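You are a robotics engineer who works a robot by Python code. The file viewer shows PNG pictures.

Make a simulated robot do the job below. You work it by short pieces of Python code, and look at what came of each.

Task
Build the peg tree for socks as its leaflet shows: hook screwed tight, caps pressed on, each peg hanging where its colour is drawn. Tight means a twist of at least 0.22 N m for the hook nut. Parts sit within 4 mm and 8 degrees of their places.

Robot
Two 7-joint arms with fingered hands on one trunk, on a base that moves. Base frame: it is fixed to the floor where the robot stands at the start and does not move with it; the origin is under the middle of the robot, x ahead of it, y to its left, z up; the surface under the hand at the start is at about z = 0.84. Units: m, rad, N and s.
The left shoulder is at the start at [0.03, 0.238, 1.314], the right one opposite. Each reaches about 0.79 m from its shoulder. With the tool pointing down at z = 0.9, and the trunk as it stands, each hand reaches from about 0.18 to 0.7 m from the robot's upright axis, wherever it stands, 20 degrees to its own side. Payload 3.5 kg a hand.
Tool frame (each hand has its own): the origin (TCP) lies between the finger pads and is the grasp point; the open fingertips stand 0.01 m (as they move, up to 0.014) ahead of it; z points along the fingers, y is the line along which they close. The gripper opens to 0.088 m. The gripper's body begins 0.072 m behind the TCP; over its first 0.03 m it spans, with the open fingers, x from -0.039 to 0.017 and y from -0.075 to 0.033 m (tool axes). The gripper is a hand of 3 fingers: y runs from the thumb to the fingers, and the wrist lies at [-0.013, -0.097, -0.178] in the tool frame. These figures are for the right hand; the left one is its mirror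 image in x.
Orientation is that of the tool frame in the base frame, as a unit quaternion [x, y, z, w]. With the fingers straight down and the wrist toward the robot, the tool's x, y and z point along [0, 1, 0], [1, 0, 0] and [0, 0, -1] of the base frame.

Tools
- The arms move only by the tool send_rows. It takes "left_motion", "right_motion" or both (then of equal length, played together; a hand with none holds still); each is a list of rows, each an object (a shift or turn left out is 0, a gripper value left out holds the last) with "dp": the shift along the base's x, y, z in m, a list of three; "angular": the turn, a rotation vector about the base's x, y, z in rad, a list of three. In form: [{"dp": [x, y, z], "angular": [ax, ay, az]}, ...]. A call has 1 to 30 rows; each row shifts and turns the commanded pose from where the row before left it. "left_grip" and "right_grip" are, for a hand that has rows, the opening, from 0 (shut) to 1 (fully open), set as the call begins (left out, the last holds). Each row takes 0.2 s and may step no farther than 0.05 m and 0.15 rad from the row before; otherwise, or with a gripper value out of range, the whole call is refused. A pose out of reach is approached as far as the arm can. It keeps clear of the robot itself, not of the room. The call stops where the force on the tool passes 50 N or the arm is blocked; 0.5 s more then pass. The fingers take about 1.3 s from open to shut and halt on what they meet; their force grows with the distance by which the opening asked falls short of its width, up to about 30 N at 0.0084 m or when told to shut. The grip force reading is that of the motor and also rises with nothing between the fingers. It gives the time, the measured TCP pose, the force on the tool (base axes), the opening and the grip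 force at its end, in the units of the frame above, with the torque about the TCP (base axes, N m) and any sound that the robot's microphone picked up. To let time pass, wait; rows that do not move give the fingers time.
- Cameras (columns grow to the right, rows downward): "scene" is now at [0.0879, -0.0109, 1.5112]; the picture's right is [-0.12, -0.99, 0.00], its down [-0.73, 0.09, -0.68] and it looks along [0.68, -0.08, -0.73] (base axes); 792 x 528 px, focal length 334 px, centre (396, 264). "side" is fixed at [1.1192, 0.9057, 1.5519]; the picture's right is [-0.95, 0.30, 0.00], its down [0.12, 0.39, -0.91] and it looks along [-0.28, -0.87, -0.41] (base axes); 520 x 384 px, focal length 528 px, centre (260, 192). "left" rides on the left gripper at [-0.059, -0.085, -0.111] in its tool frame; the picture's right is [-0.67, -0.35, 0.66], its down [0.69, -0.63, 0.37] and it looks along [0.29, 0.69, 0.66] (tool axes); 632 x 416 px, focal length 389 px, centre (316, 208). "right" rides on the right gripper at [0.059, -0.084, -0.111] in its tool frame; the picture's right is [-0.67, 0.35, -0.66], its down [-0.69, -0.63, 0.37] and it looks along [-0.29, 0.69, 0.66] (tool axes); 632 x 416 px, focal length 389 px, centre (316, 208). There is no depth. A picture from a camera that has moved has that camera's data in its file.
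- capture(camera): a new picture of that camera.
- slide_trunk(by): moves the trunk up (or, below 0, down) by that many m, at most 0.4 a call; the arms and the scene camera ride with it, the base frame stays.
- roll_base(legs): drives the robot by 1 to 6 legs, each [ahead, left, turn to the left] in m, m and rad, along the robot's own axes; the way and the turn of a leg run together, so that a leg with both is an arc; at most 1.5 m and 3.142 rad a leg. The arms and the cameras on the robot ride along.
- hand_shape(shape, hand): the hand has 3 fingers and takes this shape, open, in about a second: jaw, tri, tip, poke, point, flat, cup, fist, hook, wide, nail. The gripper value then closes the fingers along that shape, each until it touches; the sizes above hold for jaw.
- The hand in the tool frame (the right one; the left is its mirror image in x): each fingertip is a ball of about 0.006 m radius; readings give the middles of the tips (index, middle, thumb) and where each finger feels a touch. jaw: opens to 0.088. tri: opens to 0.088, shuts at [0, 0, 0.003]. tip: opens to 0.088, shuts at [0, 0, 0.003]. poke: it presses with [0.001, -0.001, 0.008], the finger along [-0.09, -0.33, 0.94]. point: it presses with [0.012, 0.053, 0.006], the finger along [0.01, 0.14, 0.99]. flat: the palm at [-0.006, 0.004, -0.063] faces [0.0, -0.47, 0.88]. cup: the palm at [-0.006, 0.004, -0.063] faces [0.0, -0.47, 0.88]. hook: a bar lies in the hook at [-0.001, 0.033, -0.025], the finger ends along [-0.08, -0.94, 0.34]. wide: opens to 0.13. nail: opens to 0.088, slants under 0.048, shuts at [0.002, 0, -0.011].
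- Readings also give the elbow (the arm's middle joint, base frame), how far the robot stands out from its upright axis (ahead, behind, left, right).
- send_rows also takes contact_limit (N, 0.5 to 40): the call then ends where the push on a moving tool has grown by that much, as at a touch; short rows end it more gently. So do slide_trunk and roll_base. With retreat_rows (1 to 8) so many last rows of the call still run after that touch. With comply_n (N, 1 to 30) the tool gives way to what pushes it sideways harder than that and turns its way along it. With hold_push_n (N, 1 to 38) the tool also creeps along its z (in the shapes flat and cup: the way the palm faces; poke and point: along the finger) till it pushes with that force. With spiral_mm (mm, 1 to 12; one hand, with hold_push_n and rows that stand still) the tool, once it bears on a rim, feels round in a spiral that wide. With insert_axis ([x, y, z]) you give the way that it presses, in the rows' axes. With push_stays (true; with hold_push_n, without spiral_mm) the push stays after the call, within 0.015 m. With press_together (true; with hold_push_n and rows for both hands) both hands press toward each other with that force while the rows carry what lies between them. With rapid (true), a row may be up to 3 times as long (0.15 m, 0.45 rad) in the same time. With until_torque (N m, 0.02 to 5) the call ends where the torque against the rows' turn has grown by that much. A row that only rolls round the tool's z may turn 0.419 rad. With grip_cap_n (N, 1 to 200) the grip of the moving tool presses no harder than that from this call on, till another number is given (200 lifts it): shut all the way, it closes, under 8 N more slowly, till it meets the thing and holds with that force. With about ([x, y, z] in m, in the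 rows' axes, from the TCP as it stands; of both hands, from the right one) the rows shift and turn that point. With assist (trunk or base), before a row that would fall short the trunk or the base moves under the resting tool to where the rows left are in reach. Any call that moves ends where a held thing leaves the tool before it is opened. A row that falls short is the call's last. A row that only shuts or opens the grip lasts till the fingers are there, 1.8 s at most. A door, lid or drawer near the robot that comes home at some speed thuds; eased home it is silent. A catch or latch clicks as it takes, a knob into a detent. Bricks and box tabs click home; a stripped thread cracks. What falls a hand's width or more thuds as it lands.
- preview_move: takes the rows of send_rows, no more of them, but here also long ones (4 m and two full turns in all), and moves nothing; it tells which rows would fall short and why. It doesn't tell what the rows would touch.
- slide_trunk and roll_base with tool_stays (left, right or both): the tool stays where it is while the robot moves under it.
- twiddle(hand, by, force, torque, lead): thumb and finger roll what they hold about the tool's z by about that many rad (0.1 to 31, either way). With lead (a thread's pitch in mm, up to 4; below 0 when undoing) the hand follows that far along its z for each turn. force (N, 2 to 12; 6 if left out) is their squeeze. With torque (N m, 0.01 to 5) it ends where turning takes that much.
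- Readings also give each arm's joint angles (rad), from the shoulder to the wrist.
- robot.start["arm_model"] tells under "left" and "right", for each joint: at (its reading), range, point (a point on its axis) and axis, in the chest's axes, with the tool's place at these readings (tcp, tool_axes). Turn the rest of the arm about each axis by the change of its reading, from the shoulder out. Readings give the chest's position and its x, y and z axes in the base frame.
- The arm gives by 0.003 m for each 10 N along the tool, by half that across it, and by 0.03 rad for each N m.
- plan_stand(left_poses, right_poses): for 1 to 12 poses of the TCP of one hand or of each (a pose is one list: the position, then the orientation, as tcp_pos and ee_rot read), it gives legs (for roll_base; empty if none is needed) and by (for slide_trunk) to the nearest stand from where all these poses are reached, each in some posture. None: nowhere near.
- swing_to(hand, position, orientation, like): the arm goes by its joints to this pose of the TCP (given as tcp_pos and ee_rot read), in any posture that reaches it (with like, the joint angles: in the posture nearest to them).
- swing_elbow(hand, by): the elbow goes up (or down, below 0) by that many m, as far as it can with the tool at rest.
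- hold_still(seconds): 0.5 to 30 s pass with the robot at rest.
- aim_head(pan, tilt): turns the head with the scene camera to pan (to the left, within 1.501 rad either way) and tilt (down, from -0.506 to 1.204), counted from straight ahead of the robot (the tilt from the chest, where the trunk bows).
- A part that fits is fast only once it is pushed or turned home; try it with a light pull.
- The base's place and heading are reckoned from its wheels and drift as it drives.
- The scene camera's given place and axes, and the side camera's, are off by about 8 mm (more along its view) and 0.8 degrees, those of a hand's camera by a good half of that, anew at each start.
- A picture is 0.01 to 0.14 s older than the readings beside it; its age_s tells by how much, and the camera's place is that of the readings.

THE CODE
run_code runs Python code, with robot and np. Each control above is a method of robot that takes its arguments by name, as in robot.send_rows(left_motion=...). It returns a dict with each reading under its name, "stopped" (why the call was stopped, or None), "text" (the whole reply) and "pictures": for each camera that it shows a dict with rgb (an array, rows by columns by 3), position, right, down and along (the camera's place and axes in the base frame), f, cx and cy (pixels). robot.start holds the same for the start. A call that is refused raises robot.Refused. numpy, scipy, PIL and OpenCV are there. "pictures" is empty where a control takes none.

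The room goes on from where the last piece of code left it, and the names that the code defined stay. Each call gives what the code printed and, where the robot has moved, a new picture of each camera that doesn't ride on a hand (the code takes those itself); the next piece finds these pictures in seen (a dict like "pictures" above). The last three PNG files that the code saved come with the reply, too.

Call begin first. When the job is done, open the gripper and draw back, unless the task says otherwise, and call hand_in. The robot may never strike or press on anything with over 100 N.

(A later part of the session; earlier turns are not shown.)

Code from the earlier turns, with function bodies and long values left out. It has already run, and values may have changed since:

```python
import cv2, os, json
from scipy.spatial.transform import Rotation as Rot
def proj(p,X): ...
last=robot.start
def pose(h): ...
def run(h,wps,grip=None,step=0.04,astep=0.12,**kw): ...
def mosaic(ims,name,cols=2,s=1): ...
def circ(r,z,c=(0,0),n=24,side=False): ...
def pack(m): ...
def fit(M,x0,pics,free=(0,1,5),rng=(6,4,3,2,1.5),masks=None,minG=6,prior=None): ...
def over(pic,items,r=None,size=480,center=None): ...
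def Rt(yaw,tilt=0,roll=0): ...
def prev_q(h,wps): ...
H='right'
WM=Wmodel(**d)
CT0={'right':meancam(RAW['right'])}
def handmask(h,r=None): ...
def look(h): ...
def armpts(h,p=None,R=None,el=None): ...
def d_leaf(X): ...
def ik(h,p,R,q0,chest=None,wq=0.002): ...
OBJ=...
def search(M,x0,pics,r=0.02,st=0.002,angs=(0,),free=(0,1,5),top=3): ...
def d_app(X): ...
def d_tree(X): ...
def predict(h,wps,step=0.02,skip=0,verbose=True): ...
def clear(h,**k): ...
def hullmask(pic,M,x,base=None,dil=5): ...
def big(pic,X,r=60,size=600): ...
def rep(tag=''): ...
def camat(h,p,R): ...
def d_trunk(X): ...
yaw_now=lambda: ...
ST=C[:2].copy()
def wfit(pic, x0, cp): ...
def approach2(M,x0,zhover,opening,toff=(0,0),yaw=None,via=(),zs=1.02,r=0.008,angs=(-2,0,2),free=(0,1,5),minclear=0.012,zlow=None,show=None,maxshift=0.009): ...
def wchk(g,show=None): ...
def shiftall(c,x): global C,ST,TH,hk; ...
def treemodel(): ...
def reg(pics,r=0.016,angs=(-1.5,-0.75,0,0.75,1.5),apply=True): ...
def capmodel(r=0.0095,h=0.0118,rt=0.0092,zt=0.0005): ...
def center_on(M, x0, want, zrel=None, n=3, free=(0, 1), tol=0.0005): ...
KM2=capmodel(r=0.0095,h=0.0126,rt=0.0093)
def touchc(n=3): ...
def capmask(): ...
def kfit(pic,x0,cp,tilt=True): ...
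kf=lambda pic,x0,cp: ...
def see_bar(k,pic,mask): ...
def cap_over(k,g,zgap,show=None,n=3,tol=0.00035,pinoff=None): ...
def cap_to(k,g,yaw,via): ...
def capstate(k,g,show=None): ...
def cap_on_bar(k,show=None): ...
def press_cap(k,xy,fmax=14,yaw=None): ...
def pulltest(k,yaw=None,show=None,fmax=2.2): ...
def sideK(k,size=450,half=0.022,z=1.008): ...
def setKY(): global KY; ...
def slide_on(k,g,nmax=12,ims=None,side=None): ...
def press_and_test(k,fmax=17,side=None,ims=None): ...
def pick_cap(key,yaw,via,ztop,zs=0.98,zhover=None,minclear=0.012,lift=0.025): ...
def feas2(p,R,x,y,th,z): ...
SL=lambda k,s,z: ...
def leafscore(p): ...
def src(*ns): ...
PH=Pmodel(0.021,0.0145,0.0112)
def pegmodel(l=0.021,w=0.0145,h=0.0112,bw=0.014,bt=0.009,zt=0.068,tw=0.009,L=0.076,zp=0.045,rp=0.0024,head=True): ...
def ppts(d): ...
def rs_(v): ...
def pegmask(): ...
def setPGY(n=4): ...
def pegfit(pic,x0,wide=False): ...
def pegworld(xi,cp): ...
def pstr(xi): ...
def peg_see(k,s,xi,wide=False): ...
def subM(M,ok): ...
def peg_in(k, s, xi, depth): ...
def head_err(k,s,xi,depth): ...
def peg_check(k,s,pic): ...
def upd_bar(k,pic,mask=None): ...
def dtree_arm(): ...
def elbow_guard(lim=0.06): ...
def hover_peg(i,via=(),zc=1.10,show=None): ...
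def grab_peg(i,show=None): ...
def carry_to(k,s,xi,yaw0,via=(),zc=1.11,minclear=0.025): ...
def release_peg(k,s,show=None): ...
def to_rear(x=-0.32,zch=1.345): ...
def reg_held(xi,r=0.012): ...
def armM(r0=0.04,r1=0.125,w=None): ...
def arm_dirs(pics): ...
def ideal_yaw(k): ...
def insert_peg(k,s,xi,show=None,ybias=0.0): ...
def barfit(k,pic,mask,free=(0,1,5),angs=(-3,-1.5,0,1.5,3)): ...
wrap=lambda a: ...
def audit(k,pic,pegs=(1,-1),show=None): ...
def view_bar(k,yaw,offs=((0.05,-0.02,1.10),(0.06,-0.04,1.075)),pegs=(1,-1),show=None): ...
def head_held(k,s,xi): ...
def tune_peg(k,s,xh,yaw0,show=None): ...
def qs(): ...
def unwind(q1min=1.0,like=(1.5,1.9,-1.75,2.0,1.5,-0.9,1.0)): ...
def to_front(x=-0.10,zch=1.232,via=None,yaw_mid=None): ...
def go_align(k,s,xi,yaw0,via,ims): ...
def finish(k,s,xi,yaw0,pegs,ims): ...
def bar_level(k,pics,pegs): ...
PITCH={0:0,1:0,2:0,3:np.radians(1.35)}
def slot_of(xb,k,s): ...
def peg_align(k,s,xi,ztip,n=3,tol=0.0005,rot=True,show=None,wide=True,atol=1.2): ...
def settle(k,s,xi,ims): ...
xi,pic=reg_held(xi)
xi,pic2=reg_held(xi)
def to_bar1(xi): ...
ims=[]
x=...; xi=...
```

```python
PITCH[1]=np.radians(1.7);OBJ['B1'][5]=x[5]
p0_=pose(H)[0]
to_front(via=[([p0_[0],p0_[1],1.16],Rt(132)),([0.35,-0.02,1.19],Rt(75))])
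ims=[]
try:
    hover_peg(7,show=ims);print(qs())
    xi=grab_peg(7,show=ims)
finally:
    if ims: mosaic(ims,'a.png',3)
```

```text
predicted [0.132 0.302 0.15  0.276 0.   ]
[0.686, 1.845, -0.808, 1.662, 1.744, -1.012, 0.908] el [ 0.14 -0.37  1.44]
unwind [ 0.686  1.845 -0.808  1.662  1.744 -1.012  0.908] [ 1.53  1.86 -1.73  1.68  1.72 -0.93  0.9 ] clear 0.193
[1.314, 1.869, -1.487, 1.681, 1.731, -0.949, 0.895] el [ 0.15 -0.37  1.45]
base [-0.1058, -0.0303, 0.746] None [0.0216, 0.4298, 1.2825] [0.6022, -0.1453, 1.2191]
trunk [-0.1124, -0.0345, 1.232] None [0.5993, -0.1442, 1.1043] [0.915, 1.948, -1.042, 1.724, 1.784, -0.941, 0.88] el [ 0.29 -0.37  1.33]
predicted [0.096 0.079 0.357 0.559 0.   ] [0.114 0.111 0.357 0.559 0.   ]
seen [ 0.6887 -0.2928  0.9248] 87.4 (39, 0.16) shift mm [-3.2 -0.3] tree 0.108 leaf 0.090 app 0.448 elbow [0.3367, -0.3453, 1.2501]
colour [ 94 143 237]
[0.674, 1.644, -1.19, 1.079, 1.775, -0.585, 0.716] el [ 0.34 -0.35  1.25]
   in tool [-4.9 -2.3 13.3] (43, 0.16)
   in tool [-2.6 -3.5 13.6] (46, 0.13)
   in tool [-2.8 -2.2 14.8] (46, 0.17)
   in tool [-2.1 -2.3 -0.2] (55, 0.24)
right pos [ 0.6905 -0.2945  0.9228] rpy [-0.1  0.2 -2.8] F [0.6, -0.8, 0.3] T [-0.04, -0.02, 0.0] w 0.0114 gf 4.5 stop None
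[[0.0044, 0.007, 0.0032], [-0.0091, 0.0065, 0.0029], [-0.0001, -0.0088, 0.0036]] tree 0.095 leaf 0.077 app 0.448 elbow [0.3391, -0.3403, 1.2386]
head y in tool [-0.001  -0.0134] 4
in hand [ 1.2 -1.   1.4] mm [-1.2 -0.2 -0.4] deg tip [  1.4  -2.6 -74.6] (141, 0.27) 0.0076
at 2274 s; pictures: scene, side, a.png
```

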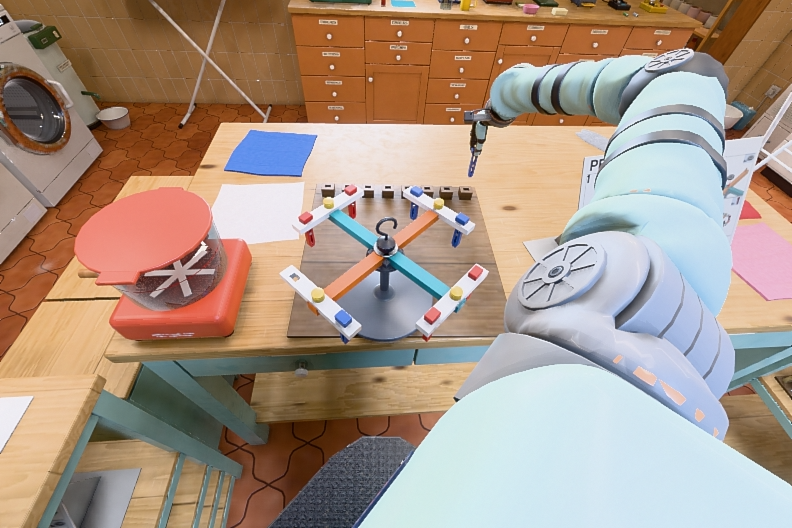

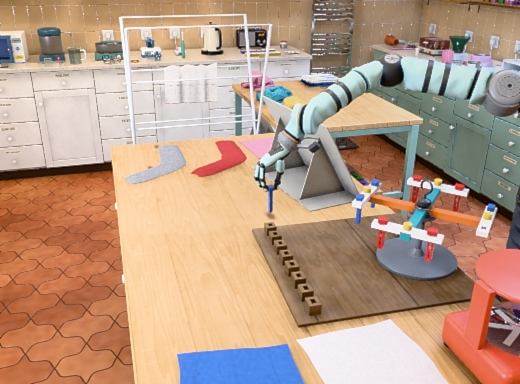

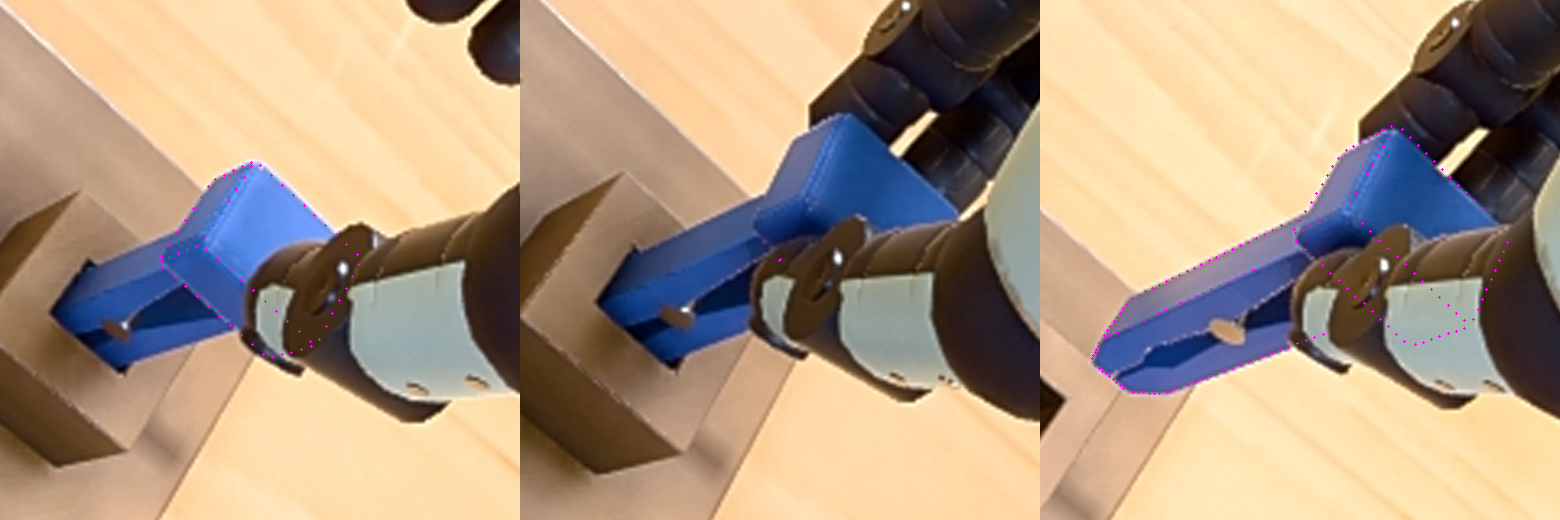

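```python
to_rear(x=-0.23);print(qs())
xi,pic=reg_held(xi)
r=run(H,[([0.36,-0.10,1.20],Rt(45))],q=True,step=0.025,astep=0.08);rep();print(qs())
xi,pic2=reg_held(xi)
_=reg([pic,pic2])
xi,AD=to_bar1(xi)
ims=[]
try: xi,xb,et=go_align(1,-1,xi,132,[(SL(1,-1,1.15),Rt(133))],ims)
finally:
    if ims: mosaic(ims,'a.png',3)
```

```text
predicted [0.118 0.121 0.356 0.586 0.   ]
trunk [-0.1242, -0.0462, 1.3453] None [0.5995, -0.1399, 1.2202] 0.0076
base [-0.2286, -0.0219, 0.748] None [-0.1131, 0.4324, 1.2759] [0.4685, -0.1376, 1.2262]
0.0076 
[0.576, 1.827, -0.658, 1.653, 1.751, -1.051, 0.899] el [ 0.17 -0.37  1.43]
in hand [ 1.2 -1.   1.4] mm [-1.   0.   0.8] deg tip [  1.2  -2.4 -74.6] (141, 0.28)
 [ 0.3603 -0.0988  1.2   ] F None T [-0.01, 0.01, 0.0] w 0.0076  
[0.478, 2.07, -0.738, 2.051, 1.826, -0.642, 0.555] el [ 0.13 -0.39  1.48]
in hand [ 1.2 -1.   1.4] mm [-1.2  0.2  2.2] deg tip [  1.1  -2.6 -74.6] (139, 0.31)
registered: shift mm [-1.4  0.2] turn 0.43 (820, 0.27)
in hand [ 1.3 -1.   1. ] mm [-0.9  0.1  1. ] deg tip [  1.2  -2.2 -75. ] (141, 0.27)
in hand [ 1.4 -1.   1.1] mm [-0.9  0.2  0.8] deg tip [  1.2  -2.3 -74.8] (136, 0.36)
[0.841, 1.347, -0.733, 1.539, 2.625, -1.682, -0.733] el [ 0.24 -0.28  1.34] tree 0.126 leaf 0.318 app 0.223 elbow [0.2362, -0.282, 1.3366]
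T 42.87 [-0. -2.  0.] (67, 0.01)
O 132.58 [-2.2  1.2  0. ] (106, 0.58)
223.5324087448005 223.35882293785593
yaw 132.6 predicted [0.041 0.306 0.108 0.279 0.   ]
[0.3149 0.0883 1.0988] tree 0.091 leaf 0.314 app 0.132 elbow [0.2413, -0.223, 1.2917] 0.0076
[0.878, 1.098, -0.819, 1.384, 2.423, -1.571, -0.794] el [ 0.24 -0.22  1.29]
head y in tool [-0.0006 -0.0134] 4
  err(tool) mm [-0.3  3.9 -9.8] deg [ 2.4  2.1 -3.2] in hand [ 1.6 -0.6  1.6] mm [-3.4  0.5  3.6] deg tip [  1.2  -5.1 -74.3] (132, 0.32) bar [-0.2  2.7] (109, 0.07) w 0.0097
  err(tool) mm [ 1.1  0.3 -0.9] deg [1.  0.3 0.2] in hand [ 1.4 -0.6  1.5] mm [-3.7  0.6  3. ] deg tip [  0.9  -5.6 -74.4] (141, 0.26) bar [-1.2  0. ] (100, 0.11) w 0.0098
  err(tool) mm [ 1.  -0.1 -7.4] deg [1.  0.4 0.2] in hand [ 1.4 -0.6  1.4] mm [-3.7  0.6  3. ] deg tip [  0.8  -5.6 -74.4] (142, 0.28) bar [-1.3  0.1] (101, 0.14) w 0.0098
  err(tool) mm [ 0.6  0.1 -1.9] deg [0.7 0.2 0.5] in hand [ 1.5 -0.6  1.4] mm [-3.4  0.6  2.6] deg tip [  0.9  -5.2 -74.4] (138, 0.36) bar [0.9 1. ] (95, 0.06) w 0.0098
  err(tool) mm [-0.4  0.8 -0.4] deg [0.9 0.1 0.5] in hand [ 1.5 -0.6  1.4] mm [-3.5  0.6  2.5] deg tip [  0.8  -5.3 -74.4] (136, 0.42) bar [-0.6  0.8] (86, 0.13) w 0.0098
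  err(tool) mm [ 0.  -0.3 -1.2] deg [0.8 0.2 0.6] in hand [ 1.5 -0.6  1.4] mm [-3.5  0.6  2.5] deg tip [  0.9  -5.3 -74.4] (137, 0.36) bar [ 0.7 -0.1] (92, 0.23) w 0.0098
at 2299 s; pictures: scene, side, a.png
```

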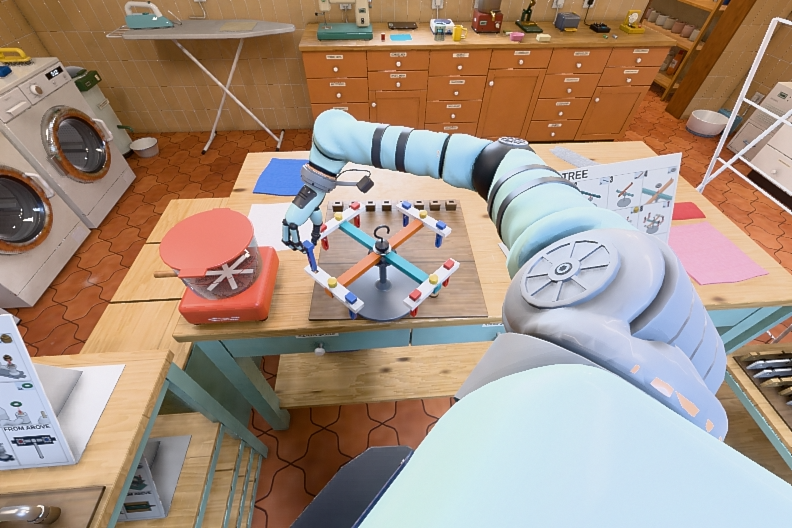

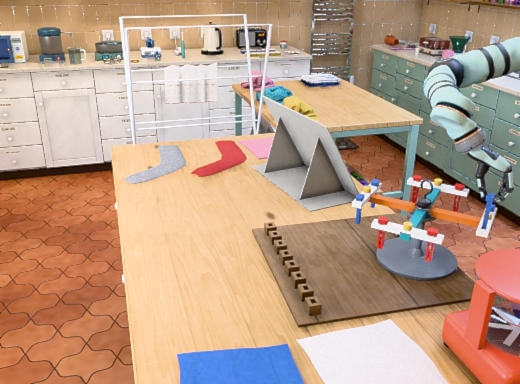

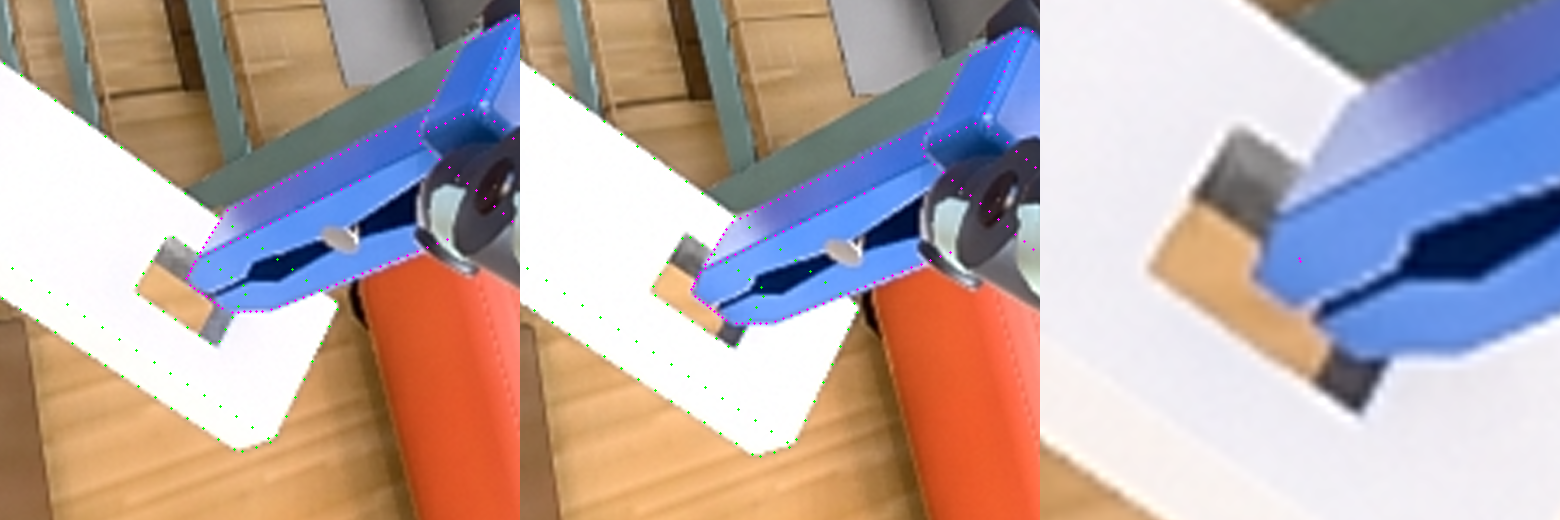

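```python
OBJ['S'][5]=np.radians(42.75)
ims=[]
try:
    xi=settle(1,-1,xi,ims)
    o=finish(1,-1,xi,132,(1,-1),ims)
    PITCH[1]=0
    x=bar_level(1,[look(H)],(1,-1))
finally:
    if ims: mosaic(ims,'a.png',2)
```

```text
err(tool) mm [-0.  -0.3 -0.6] deg [ 0.8  0.2 -0.4] in hand [ 1.5 -0.6  1.4] mm [-3.4  0.6  2.8] deg tip [  0.9  -5.2 -74.5] (137, 0.38) bar [ 0.7 -0. ] (96, 0.19) w 0.0098
  err(tool) mm [-0.1 -0.2 -0.7] deg [0.8 0.3 0.2] in hand [ 1.5 -0.6  1.4] mm [-3.5  0.5  2.3] deg tip [  1.   -5.2 -74.4] (140, 0.34) bar [ 0.7 -0.1] (93, 0.24) w 0.0098
  depth -0.1 in hand [ 1.1 -0.6  1.2] mm [-3.4 -1.1  1.2] deg tip [  2.7  -5.1 -74.6] (128, 0.29) [1.1, 0.5, 0.5]  
  depth 7.8 in hand [ 1.  -0.6  1.9] mm [-7.4  2.8  1.8] deg tip [ -2.4 -10.6 -73.4] (107, 0.31) [-0.3, 0.2, -0.1]  
  depth 7.1 head err(tool) [ -1.2  -3.4 -55. ] in hand [ 0.9 -0.6  1.9] mm [-6.7  2.  -0.5] deg tip [ -1.8  -9.5 -73.5] (109, 0.27) bar [0.8 0.1] -0.1 (77, 0.09) [0.3, 0.4, 0.3] 
     off square 0.4 deg peg turn -3.6
  depth 21.7 head err(tool) [  0.2  -0.7 -40.4] in hand [ 1.3 -0.6  1.5] mm [-4.8  0.7  0.7] deg tip [  0.4  -7.  -74.3] (86, 0.19) bar [-0.7 -0.6] 0.7 (77, 0.1) [-0.7, -0.4, 0.2] 
     off square 1.2 deg peg turn -2.5
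  depth 39.2 head err(tool) [  0.6   0.  -24.3] in hand [ 1.1 -0.6  1.5] mm [-4.8  0.7 -0.4] deg tip [  0.1  -6.9 -74.2] (60, 0.34) bar [2. 2.] -0.0 (80, 0.09) [-0.1, -0.4, -0.1] 
     off square 0.5 deg peg turn -3.5
  depth 53.2 head err(tool) [ 0.4 -0.1 -9.7] in hand [ 1.  -0.6  1.5] mm [-4.8  0.7 -1. ] deg tip [ -0.   -6.9 -74.2] (52, 0.27) bar [0.8 0. ] -0.4 (76, 0.02) [0.7, -0.3, -0.1] 
     off square 0.1 deg peg turn -4.1
  depth 58.1 head err(tool) [-0.6  0.7 -6.1] in hand [ 1.6 -0.6  1.7] mm [-4.8  0.7 -0.2] deg tip [  0.7  -6.9 -74. ] (53, 0.35) bar [0.5 0.1] -0.6 (70, 0.08) [-0.3, -0.3, -1.2] 
     off square -0.1 deg peg turn -3.3
  depth 61.2 head err(tool) [-0.5  0.1 -1.9] in hand [ 1.4 -0.6  1.6] mm [-4.8  0.7 -1.2] deg tip [  0.3  -6.9 -74.2] (52, 0.36) bar [-0.3  0.7] -0.6 (66, 0.05) [-0.2, 0.3, 0.3] 
     off square -0.1 deg peg turn -4.3
open 0.0261 None 
peg head off (bar axes) mm [-1.2 -0.3 -0. ] turn 1.3 (47, 0.27) bar [-0.8 -1.2] -1.5 (74, 0.15)
bar 1 off square -0.9 deg [ 0.6 -0. ] (95, 0.24)
   peg 1 off mm [-0.7 -0.8 -0. ] turn 0.6 (64, 0.19) tilt [1.  0.8] (46, 0.39)
   peg -1 off mm [ 0.  -0.5  0. ] turn 0.2 (69, 0.21) tilt [0.5 0. ] (54, 0.19)
[0.869, 1.107, -0.782, 1.274, 2.482, -1.672, -0.845] el [ 0.24 -0.23  1.29]
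bar 1 z 1.0034 roll, pitch [ 1.8 -0.8] square 0.4 (121, 0.25)
at 2319 s; pictures: scene, side, a.png
```

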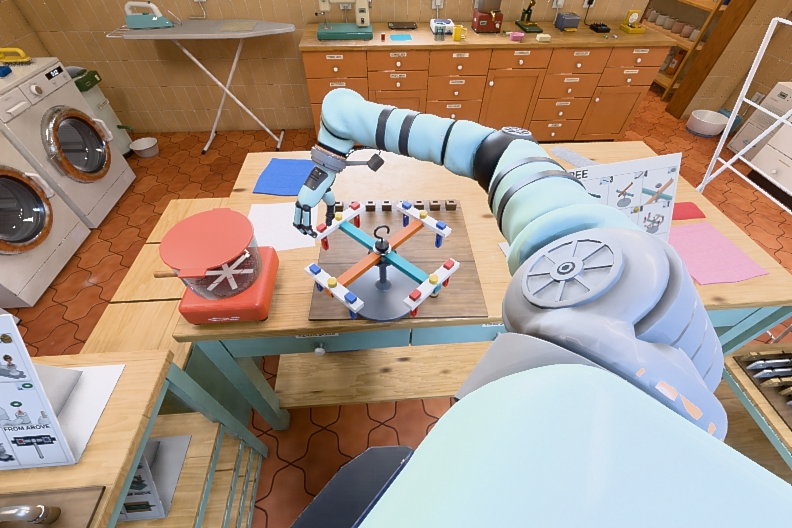

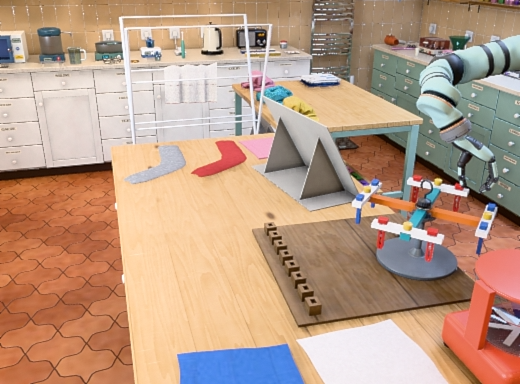

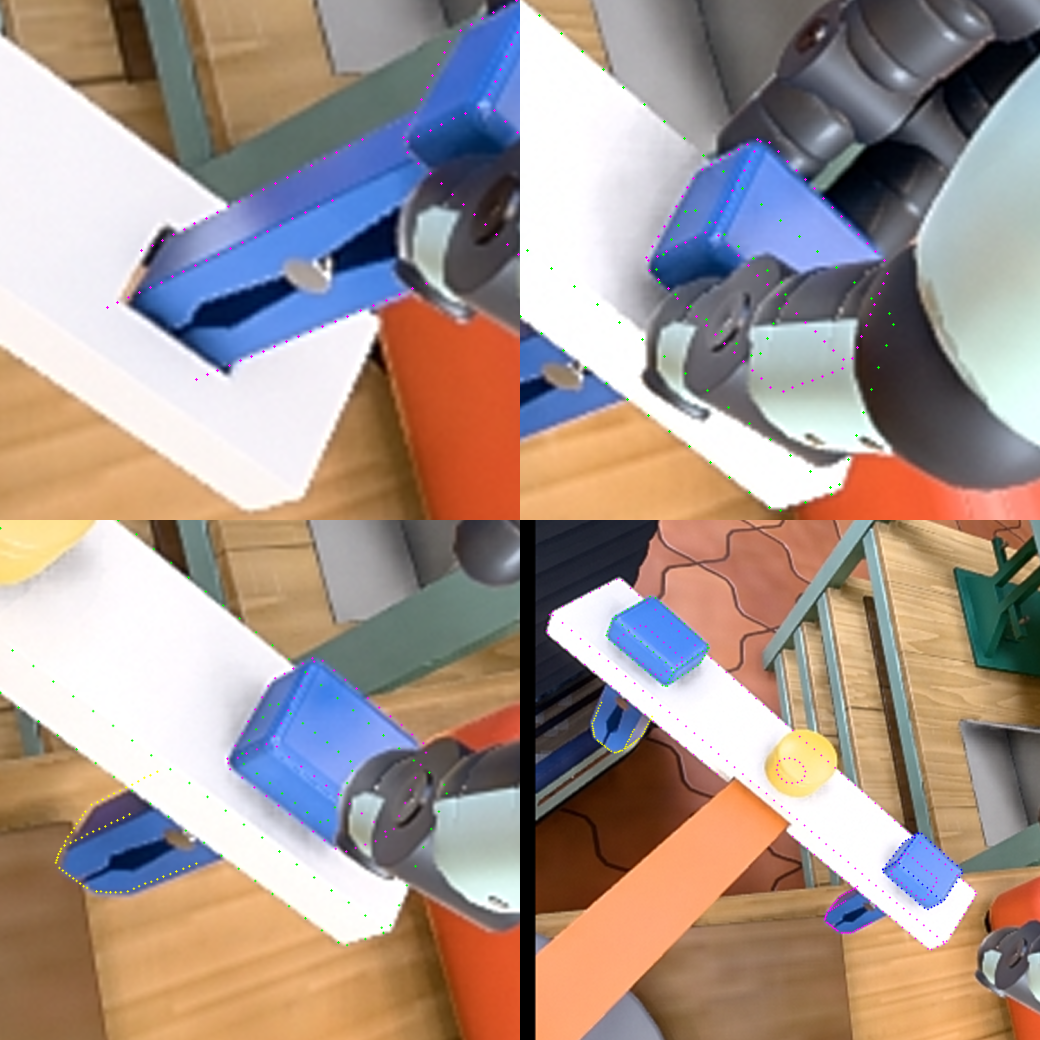

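```python
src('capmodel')
def cap_seat(k,pic,xb):
    x0=np.r_[xb[:3]+[0,0,0.0125],0,0,0];x,q=fit(KM2,x0,[pic],free=(0,1),rng=(4,2.5,1.5));x2,q2=fit(KM2,x0,[pic],free=(2,),rng=(4,2.5,1.5))
    print('   cap off mm',((x-x0)[:2]*1000).round(1),q,'| if centred, height off mm %.1f'%((x2-x0)[2]*1000),q2)
    return over(pic,[(KM2,x)],size=380,r=40,center=x0[:3]-[0,0,0.006])
caps=[];full=[]
def tour(k,yaw,via=()):
    if via:
        t=prev_q(H,list(via));pr=predict(H,list(via),verbose=False)
        if 'fall short' in t or pr[:,:3].min()<0.035: print(k,'via',t[:200],pr.round(3));return False
        run(H,list(via),q=True,step=0.035,astep=0.11)
    im=[];o=view_bar(k,yaw,offs=((0.055,-0.04,1.095),),show=im)
    if not o: return False
    pic=look(H);x=bar_level(k,[pic],(1,-1));caps.append(cap_seat(k,pic,x));full.append(cv2.resize(big(pic,OBJ['B%d'%k][:3]-[0,0,0.01],r=150,size=750),(600,600),interpolation=cv2.INTER_AREA));print(qs());return True
tour(1,132)
p0_=pose(H)[0]
tour(0,42,via=[([p0_[0],p0_[1],1.15],Rt(132)),([0.42,0.02,1.15],Rt(70)),([0.48,-0.02,1.13],Rt(42))])
p0_=pose(H)[0]
tour(3,-48,via=[([p0_[0],p0_[1],1.14],Rt(42)),([0.44,-0.18,1.14],Rt(-48))])
p0_=pose(H)[0]
tour(2,42,via=[([p0_[0],p0_[1],1.13],Rt(-48)),([0.30,-0.23,1.13],Rt(42))])
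mosaic(full,'a.png',2);mosaic(caps,'b.png',4)
```

```text
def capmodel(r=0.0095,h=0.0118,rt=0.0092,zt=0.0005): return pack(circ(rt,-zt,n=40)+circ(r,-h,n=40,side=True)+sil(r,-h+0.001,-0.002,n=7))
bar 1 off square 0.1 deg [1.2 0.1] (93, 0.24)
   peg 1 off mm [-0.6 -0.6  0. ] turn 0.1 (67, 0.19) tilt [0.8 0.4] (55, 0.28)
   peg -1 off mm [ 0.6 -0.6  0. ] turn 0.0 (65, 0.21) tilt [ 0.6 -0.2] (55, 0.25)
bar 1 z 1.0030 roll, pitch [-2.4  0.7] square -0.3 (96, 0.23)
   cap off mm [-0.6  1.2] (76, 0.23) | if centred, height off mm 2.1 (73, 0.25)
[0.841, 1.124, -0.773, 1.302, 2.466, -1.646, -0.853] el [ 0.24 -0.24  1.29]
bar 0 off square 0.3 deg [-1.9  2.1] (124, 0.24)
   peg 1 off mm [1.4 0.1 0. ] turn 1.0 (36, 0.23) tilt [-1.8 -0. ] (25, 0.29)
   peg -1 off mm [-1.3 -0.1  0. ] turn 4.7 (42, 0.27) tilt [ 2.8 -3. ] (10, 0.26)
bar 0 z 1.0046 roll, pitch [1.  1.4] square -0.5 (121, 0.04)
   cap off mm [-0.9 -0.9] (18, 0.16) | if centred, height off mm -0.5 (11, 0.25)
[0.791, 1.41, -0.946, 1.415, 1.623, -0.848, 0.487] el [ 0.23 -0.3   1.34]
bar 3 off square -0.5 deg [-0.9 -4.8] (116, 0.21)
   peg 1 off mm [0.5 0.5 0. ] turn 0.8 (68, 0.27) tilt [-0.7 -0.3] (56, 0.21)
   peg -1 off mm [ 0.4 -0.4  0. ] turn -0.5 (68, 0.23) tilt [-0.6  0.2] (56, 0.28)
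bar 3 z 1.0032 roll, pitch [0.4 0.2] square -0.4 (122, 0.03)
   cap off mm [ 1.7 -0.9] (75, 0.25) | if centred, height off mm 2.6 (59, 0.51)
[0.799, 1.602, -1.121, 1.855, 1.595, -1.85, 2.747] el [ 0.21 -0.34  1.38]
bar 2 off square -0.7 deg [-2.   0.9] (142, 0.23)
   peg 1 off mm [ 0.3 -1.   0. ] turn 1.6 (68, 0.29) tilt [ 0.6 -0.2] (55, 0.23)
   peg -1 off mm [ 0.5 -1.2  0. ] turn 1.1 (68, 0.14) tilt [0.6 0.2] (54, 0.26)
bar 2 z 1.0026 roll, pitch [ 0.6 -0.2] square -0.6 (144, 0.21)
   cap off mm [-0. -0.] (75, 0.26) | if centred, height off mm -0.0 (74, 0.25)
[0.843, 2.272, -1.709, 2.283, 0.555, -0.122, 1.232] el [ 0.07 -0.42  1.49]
at 2336 s; pictures: scene, side, a.png, b.png
```

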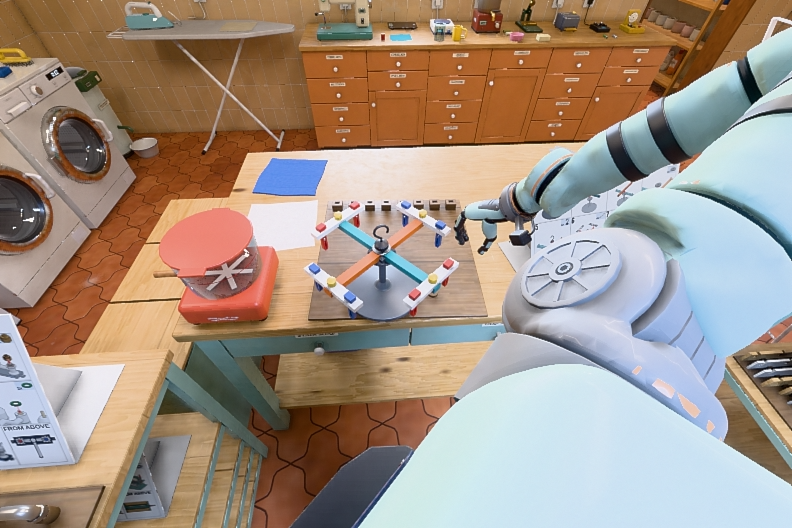

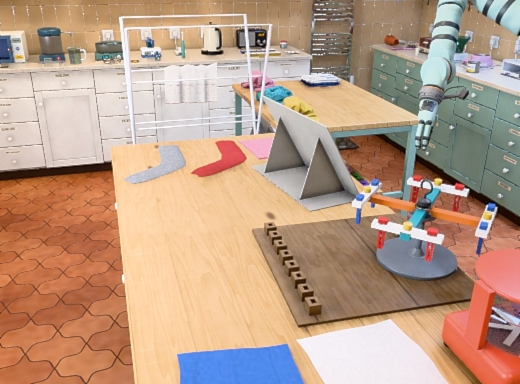

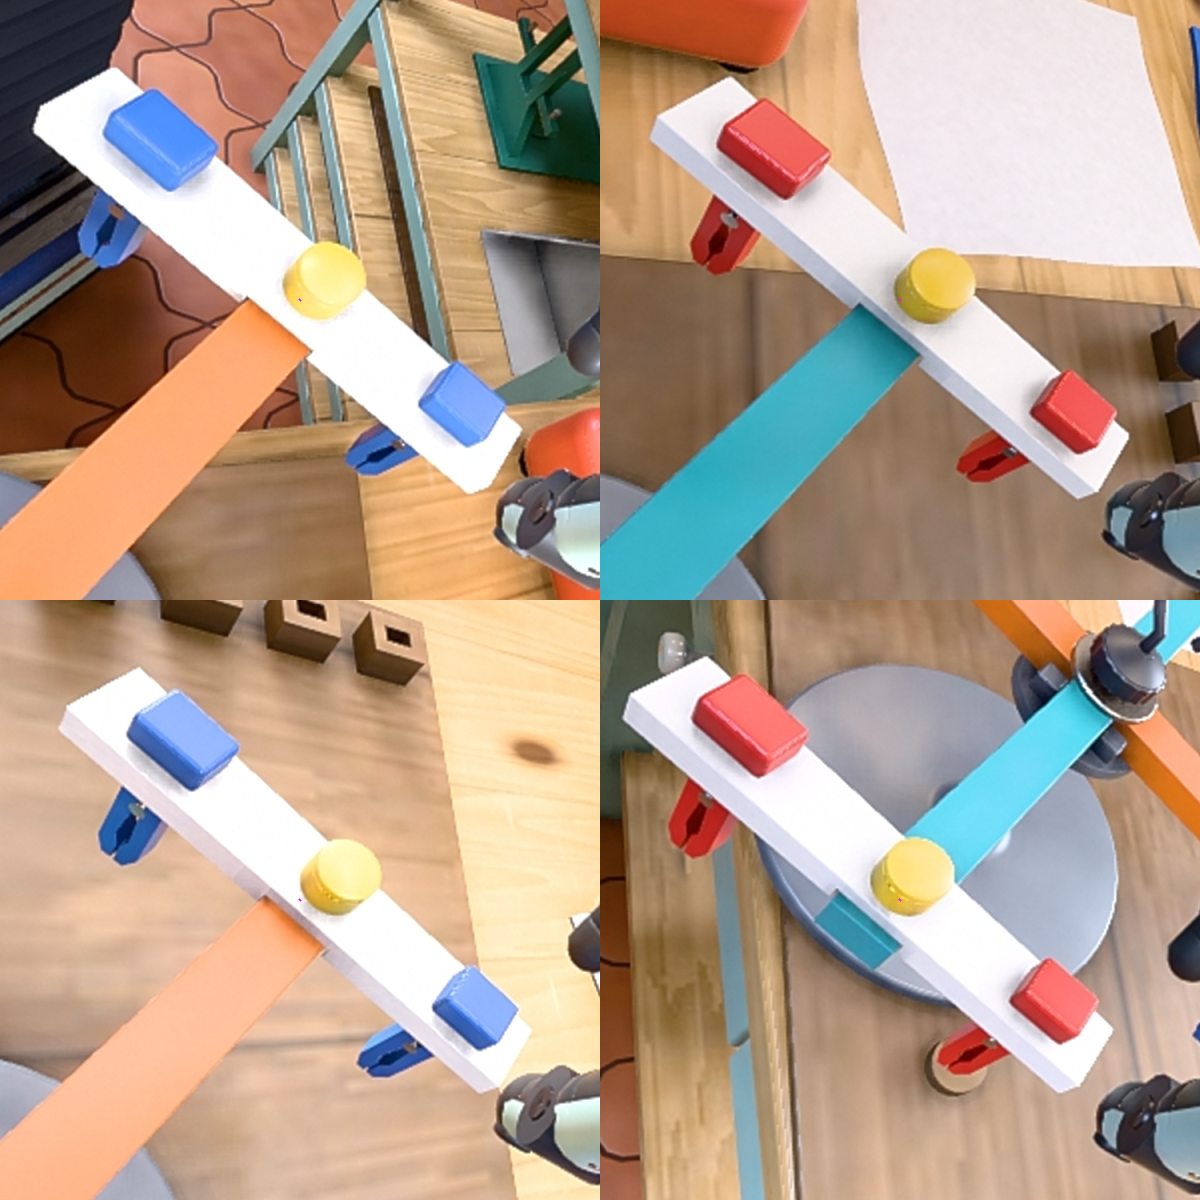

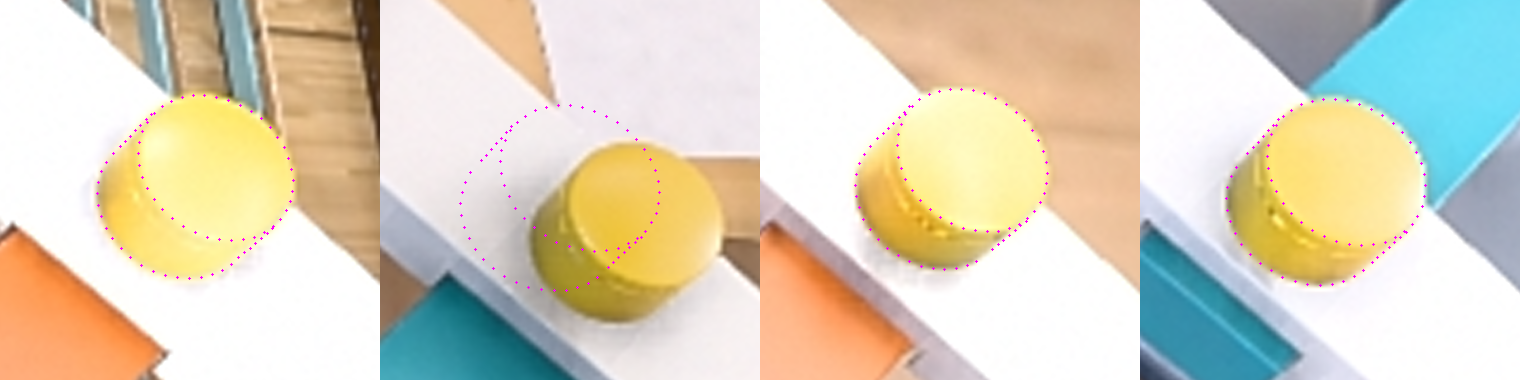

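```python
wps=[([0.30,-0.20,1.17],Rt(42))];run(H,wps,q=True,step=0.03);pa=look(H)
unwind()
run(H,[([0.35,-0.12,1.19],Rt(30))],q=True,step=0.03);pb=look(H)
# refit every bar on its own with a search along its length
for k in range(4):
    x0=OBJ['B%d'%k].copy();x0[3:5]=0;x,q=search(WM,x0,[pa,pb],r=0.010,st=0.001,angs=(-1,0,1));print(k,((x-x0)[:2]*1000).round(1),np.degrees(x[5]).round(1),q)
    if q[1]<0.5 and q[0]>60: OBJ['B%d'%k]=x
print([OBJ['B%d'%k][:2] for k in range(4)],ST,np.mean([OBJ['B%d'%k][:2] for k in range(4)],0))
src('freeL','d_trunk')
def freeR(uv):
    u,v=uv;return 25<u<600 and 25<v<390 and HM_[int(v),int(u)]>0
HM_=cv2.erode(handmask(H),np.ones((41,41),np.uint8))
def seekR(T,azs,n=5000,zr=(0.0,0.03),dr=(0.13,0.26),seed=0,top=5):
    rs=np.random.RandomState(seed);out=[];q0=np.array(last['right_joint angles'])
    for k in range(n):
        a=np.radians(rs.choice(azs)+rs.uniform(-35,35));d=rs.uniform(*dr);cam=T+[d*np.cos(a),d*np.sin(a),rs.uniform(*zr)]
        R=Rt(np.degrees(a)+180+rs.uniform(-70,70));R=Rot.from_rotvec(R.apply([rs.uniform(0.1,1.0)*rs.choice([1,-1]),rs.uniform(-0.6,0.6),0]))*R
        p=cam-R.apply(CT0[H][0]);c_=camat(H,p,R)
        if (T-cam)@c_['along']<0.09 or not freeR(proj(c_,T)): continue
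        f=lambda A:min(min(d_tree(c)-r,d_tree(c+[0,0,0.035])-r,d_tree(c+[0,0,0.06])-r,d_app(c)-r,d_leaf(c)-r,c[2]-0.88-r) for c,r in A)
        A=armpts(H,p,R,p+R.apply([0,-0.097,-0.178]))[:7]+[(p+R.apply([0,s_*0.02,0]),0.015) for s_ in(1,-1)]
        if f(A)<0.035 or min(d_trunk(c)-r for c,r in A)<0.02: continue
        q,e,mg,el=ik(H,p,R,q0)
        if e>0.002 or mg<0.2: continue
        m=f(armpts(H,p,R,el))
        if m>0.035: out.append((d-0.02*min(mg,0.5)+0.02*np.abs(q-q0).max()-0.3*min(m,0.06),p,R,q,el,m,mg,d,np.degrees(a),proj(c_,T)))
    out.sort(key=lambda t:t[0])
    for o in out[:top]: print(o[1].round(3),'z',o[2].apply([0,0,1]).round(2),'clear %.3f margin %.2f d %.2f az %.0f'%o[5:9],o[9].round(),o[3].round(2))
    return out
print('cap3');c3=seekR(np.r_[OBJ['B3'][:2],1.006],[-48,-90,-115])
print('cap1');c1=seekR(np.r_[OBJ['B1'][:2],1.006],[132,170,190])
```

```text
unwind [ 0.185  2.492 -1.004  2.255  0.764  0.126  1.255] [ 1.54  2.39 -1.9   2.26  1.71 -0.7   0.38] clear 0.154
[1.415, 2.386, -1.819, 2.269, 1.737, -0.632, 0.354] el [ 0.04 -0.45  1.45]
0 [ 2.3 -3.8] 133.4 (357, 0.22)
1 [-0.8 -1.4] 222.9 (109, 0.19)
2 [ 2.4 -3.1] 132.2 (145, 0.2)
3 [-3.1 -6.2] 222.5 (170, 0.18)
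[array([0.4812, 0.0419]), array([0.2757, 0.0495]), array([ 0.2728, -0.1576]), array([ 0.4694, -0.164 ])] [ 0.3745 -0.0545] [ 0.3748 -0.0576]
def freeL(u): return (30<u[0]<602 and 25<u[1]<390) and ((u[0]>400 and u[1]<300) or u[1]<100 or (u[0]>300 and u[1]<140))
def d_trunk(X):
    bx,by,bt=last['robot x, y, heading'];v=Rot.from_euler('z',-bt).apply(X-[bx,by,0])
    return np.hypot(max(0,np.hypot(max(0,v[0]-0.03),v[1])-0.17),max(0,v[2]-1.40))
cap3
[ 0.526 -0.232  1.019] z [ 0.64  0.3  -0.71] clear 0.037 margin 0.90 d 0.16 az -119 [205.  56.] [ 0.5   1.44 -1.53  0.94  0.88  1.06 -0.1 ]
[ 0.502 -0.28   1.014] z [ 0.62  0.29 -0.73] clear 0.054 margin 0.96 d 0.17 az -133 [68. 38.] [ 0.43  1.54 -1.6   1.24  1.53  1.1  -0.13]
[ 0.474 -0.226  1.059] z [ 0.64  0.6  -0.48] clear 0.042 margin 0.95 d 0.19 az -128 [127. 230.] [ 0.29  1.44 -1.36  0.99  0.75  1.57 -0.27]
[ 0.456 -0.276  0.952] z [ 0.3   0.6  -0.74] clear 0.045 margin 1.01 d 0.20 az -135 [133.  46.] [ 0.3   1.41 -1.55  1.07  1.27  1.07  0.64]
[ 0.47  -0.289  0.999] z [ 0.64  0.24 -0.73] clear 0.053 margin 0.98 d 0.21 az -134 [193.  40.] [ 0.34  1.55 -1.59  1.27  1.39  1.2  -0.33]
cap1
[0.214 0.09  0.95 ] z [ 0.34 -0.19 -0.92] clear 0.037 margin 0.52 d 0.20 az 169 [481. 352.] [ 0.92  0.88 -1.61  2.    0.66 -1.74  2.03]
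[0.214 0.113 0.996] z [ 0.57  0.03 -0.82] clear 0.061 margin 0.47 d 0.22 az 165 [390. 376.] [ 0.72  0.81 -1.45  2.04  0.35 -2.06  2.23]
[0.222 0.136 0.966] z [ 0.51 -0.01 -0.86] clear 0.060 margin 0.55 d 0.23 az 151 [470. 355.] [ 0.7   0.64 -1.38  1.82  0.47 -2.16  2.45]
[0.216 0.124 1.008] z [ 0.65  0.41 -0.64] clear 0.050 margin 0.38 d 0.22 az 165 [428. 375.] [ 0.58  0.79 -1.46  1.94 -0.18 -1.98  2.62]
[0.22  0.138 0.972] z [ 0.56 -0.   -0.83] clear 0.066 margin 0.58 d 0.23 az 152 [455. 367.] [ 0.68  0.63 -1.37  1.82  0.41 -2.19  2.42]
at 2341 s; pictures: scene, side
```

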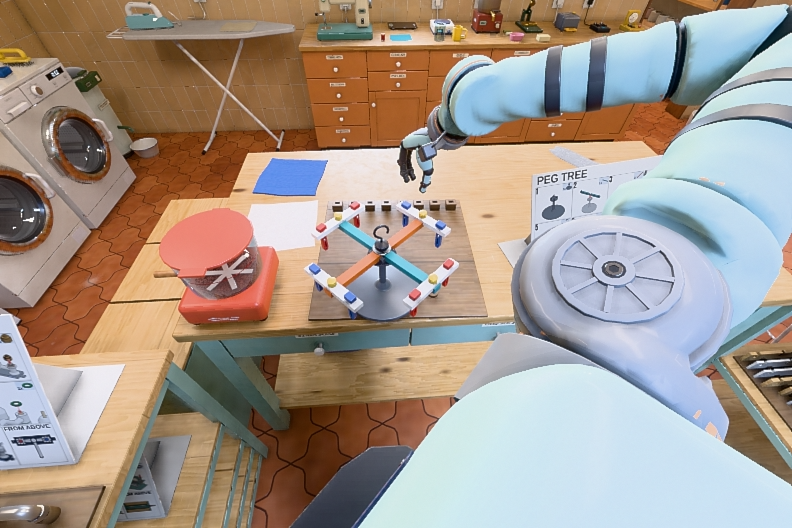

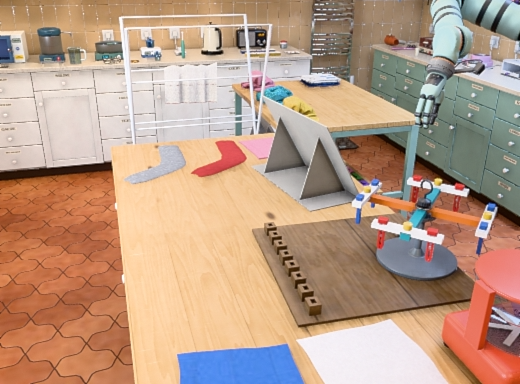

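```python
cn=np.mean([OBJ['B%d'%k][:2] for k in range(4)],0);d_=cn-ST
keep={k:OBJ['B%d'%k].copy() for k in range(4)};c=np.r_[ST,1.0];shiftall(c,np.r_[c+[d_[0],d_[1],0],0,0,0])
for k in range(4): OBJ['B%d'%k]=keep[k]
VP=[pa,pb]
def shot(p,yaw,via=()):
    wps=list(via)+[(p,Rt(yaw))];t=prev_q(H,wps);pr=predict(H,wps,verbose=False)
    if 'fall short' in t or pr[:,:3].min()<0.04: print('skip',p,yaw,pr.min(0).round(3),t[:80]);return
    r=run(H,wps,q=True,step=0.035,astep=0.11);VP.append(look(H));print(pose(H)[0],round(yaw_now()),qs())
def camshot(k,yaw,dx=0.03,dy=-0.06,z=1.13):
    shot(np.r_[OBJ['B%d'%k][:2],z]+Rt(yaw).apply([-dx,dy,0]),yaw)
camshot(3,42,z=1.14);camshot(3,80,z=1.14);camshot(3,0,z=1.14);camshot(3,-48,z=1.14,dy=-0.03);camshot(0,-10,z=1.15);camshot(0,42,z=1.14);camshot(0,90,z=1.14)
camshot(1,120,z=1.15);camshot(1,70,z=1.14);camshot(1,30,z=1.14)
def capobs(k,pic):
    x0=OBJ['B%d'%k].copy();x0[2]=1.0033;x0[3:5]=0;uv=proj(pic,x0[:3]+[0,0,0.006])
    if not(25<uv[0]<607 and 25<uv[1]<391) or (x0[:3]-pic['position'])@pic['along']<0.05 or np.linalg.norm(x0[:3]-pic['position'])>0.36: return None
    if cv2.erode(pic['mask'],np.ones((25,25),np.uint8))[int(uv[1]),int(uv[0])]==0: return None
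    xb,qb=search(WM,x0,[pic],r=0.006,st=0.001,angs=(-1,0,1))
    m=pic['mask'].copy()
    for s in (1,-1): m=hullmask(pic,PH,np.r_[slot_of(xb,k,s)+[0,0,0.0112],0,0,xb[5]],base=m,dil=3)
    m=hullmask(pic,pack(circ(0.0095,0)+circ(0.0095,0.013)),xb,base=m,dil=2)
    xb,qb=fit(WM,xb,[pic],free=(0,1,5),rng=(2,1.5),masks=[m])
    xc0=np.r_[xb[:3]+[0,0,0.0125],0,0,0];xc,qc=search(KM2,xc0,[pic],r=0.003,st=0.001,free=(0,1))
    v=xc0[:3]-pic['position'];v=v[:2]/-v[2]
    return (xc-xc0)[:2],v,qb,qc,xb,xc
for k in range(4):
    A=[];b=[]
    for j,pic in enumerate(VP):
        o_=capobs(k,pic)
        if o_ is None or o_[2][0]<70 or o_[3][0]<50 or o_[3][1]>0.4: continue
        print('  ',k,j,'off',(o_[0]*1000).round(1),'view',o_[1].round(2),o_[2],o_[3])
        A+=[[1,0,o_[1][0]],[0,1,o_[1][1]]];b+=list(o_[0])
    if len(A)>=4:
        so,res_,_,_=np.linalg.lstsq(np.array(A),np.array(b),rcond=None);print('cap',k,'shift mm',(so[:2]*1000).round(1),'height over nominal mm %.1f'%(so[2]*1000),'rms',(np.std(np.array(A)@so-b)*1000).round(2))
```

```text
[ 0.4441 -0.2261  1.1424] 42 [1.335, 1.998, -1.864, 1.616, 2.372, -0.557, -0.323] el [ 0.14 -0.4   1.45]
[ 0.4903 -0.2273  1.1368] 80 [0.543, 1.58, -0.752, 0.888, 2.824, -1.449, -0.955] el [ 0.2  -0.35  1.36]
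[ 0.4098 -0.1936  1.1428] 0 [-0.052, 2.1, -0.471, 1.963, 1.311, -0.773, 1.695] el [ 0.14 -0.37  1.49]
[ 0.4268 -0.1595  1.1383] -48 [0.511, 1.492, -0.546, 1.775, 1.705, -2.203, 2.712] el [ 0.2  -0.34  1.34]
[0.4183 0.0221 1.149 ] -10 [0.768, 1.121, -0.586, 1.737, 1.414, -2.131, 2.169] el [ 0.24 -0.25  1.28]
[ 0.4578 -0.02    1.1426] 42 [0.487, 1.276, -0.307, 1.576, 1.534, -1.307, 0.648] el [ 0.21 -0.32  1.28]
[ 0.5111 -0.0199  1.1385] 90 [0.937, 0.998, -0.276, 0.628, 2.061, -1.772, -0.648] el [ 0.25 -0.2   1.3 ]
[0.3307 0.0097 1.1518] 120 [0.543, 1.14, -0.234, 1.567, 2.368, -1.857, -0.421] el [ 0.22 -0.29  1.26]
[ 0.2833 -0.0134  1.1381] 70 [0.073, 1.288, -0.002, 2.149, 1.665, -1.335, 0.501] el [ 0.17 -0.37  1.26]
[ 0.2392 -0.0088  1.1403] 30 [0.288, 1.333, -0.307, 2.468, 1.37, -1.824, 1.806] el [ 0.19 -0.35  1.28]
   0 6 off [0.3 0.8] view [ 0.58 -0.2 ] (148, 0.15) (74, 0.23)
   0 7 off [0.7 1.1] view [0.53 0.35] (134, 0.22) (75, 0.24)
   0 8 off [0.  1.6] view [0.11 0.65] (151, 0.21) (74, 0.07)
cap 0 shift mm [-0.   0.9] height over nominal mm 0.9 rms 0.14
   1 9 off [-0.6  0.7] view [-0.2   0.59] (86, 0.06) (73, 0.06)
   1 10 off [0.6 0.9] view [0.32 0.56] (110, 0.05) (74, 0.2)
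   1 11 off [1.  0.3] view [0.6  0.24] (147, 0.02) (75, 0.13)
cap 1 shift mm [-0.1 -0.3] height over nominal mm 2.0 rms 0.09
   2 0 off [-2.8  2.5] view [0.28 0.23] (104, 0.17) (69, 0.04)
   3 2 off [4.2 2.5] view [0.53 0.34] (146, 0.26) (73, 0.19)
   3 3 off [2.8 2.7] view [0.21 0.61] (84, 0.16) (73, 0.13)
   3 4 off [ 2.  -0.1] view [ 0.62 -0.1 ] (152, 0.24) (75, 0.23)
   3 5 off [ 1.3 -0.8] view [ 0.27 -0.45] (136, 0.07) (75, 0.2)
cap 3 shift mm [1.2 0.7] height over nominal mm 3.4 rms 0.81
at 2366 s; pictures: scene, side
```

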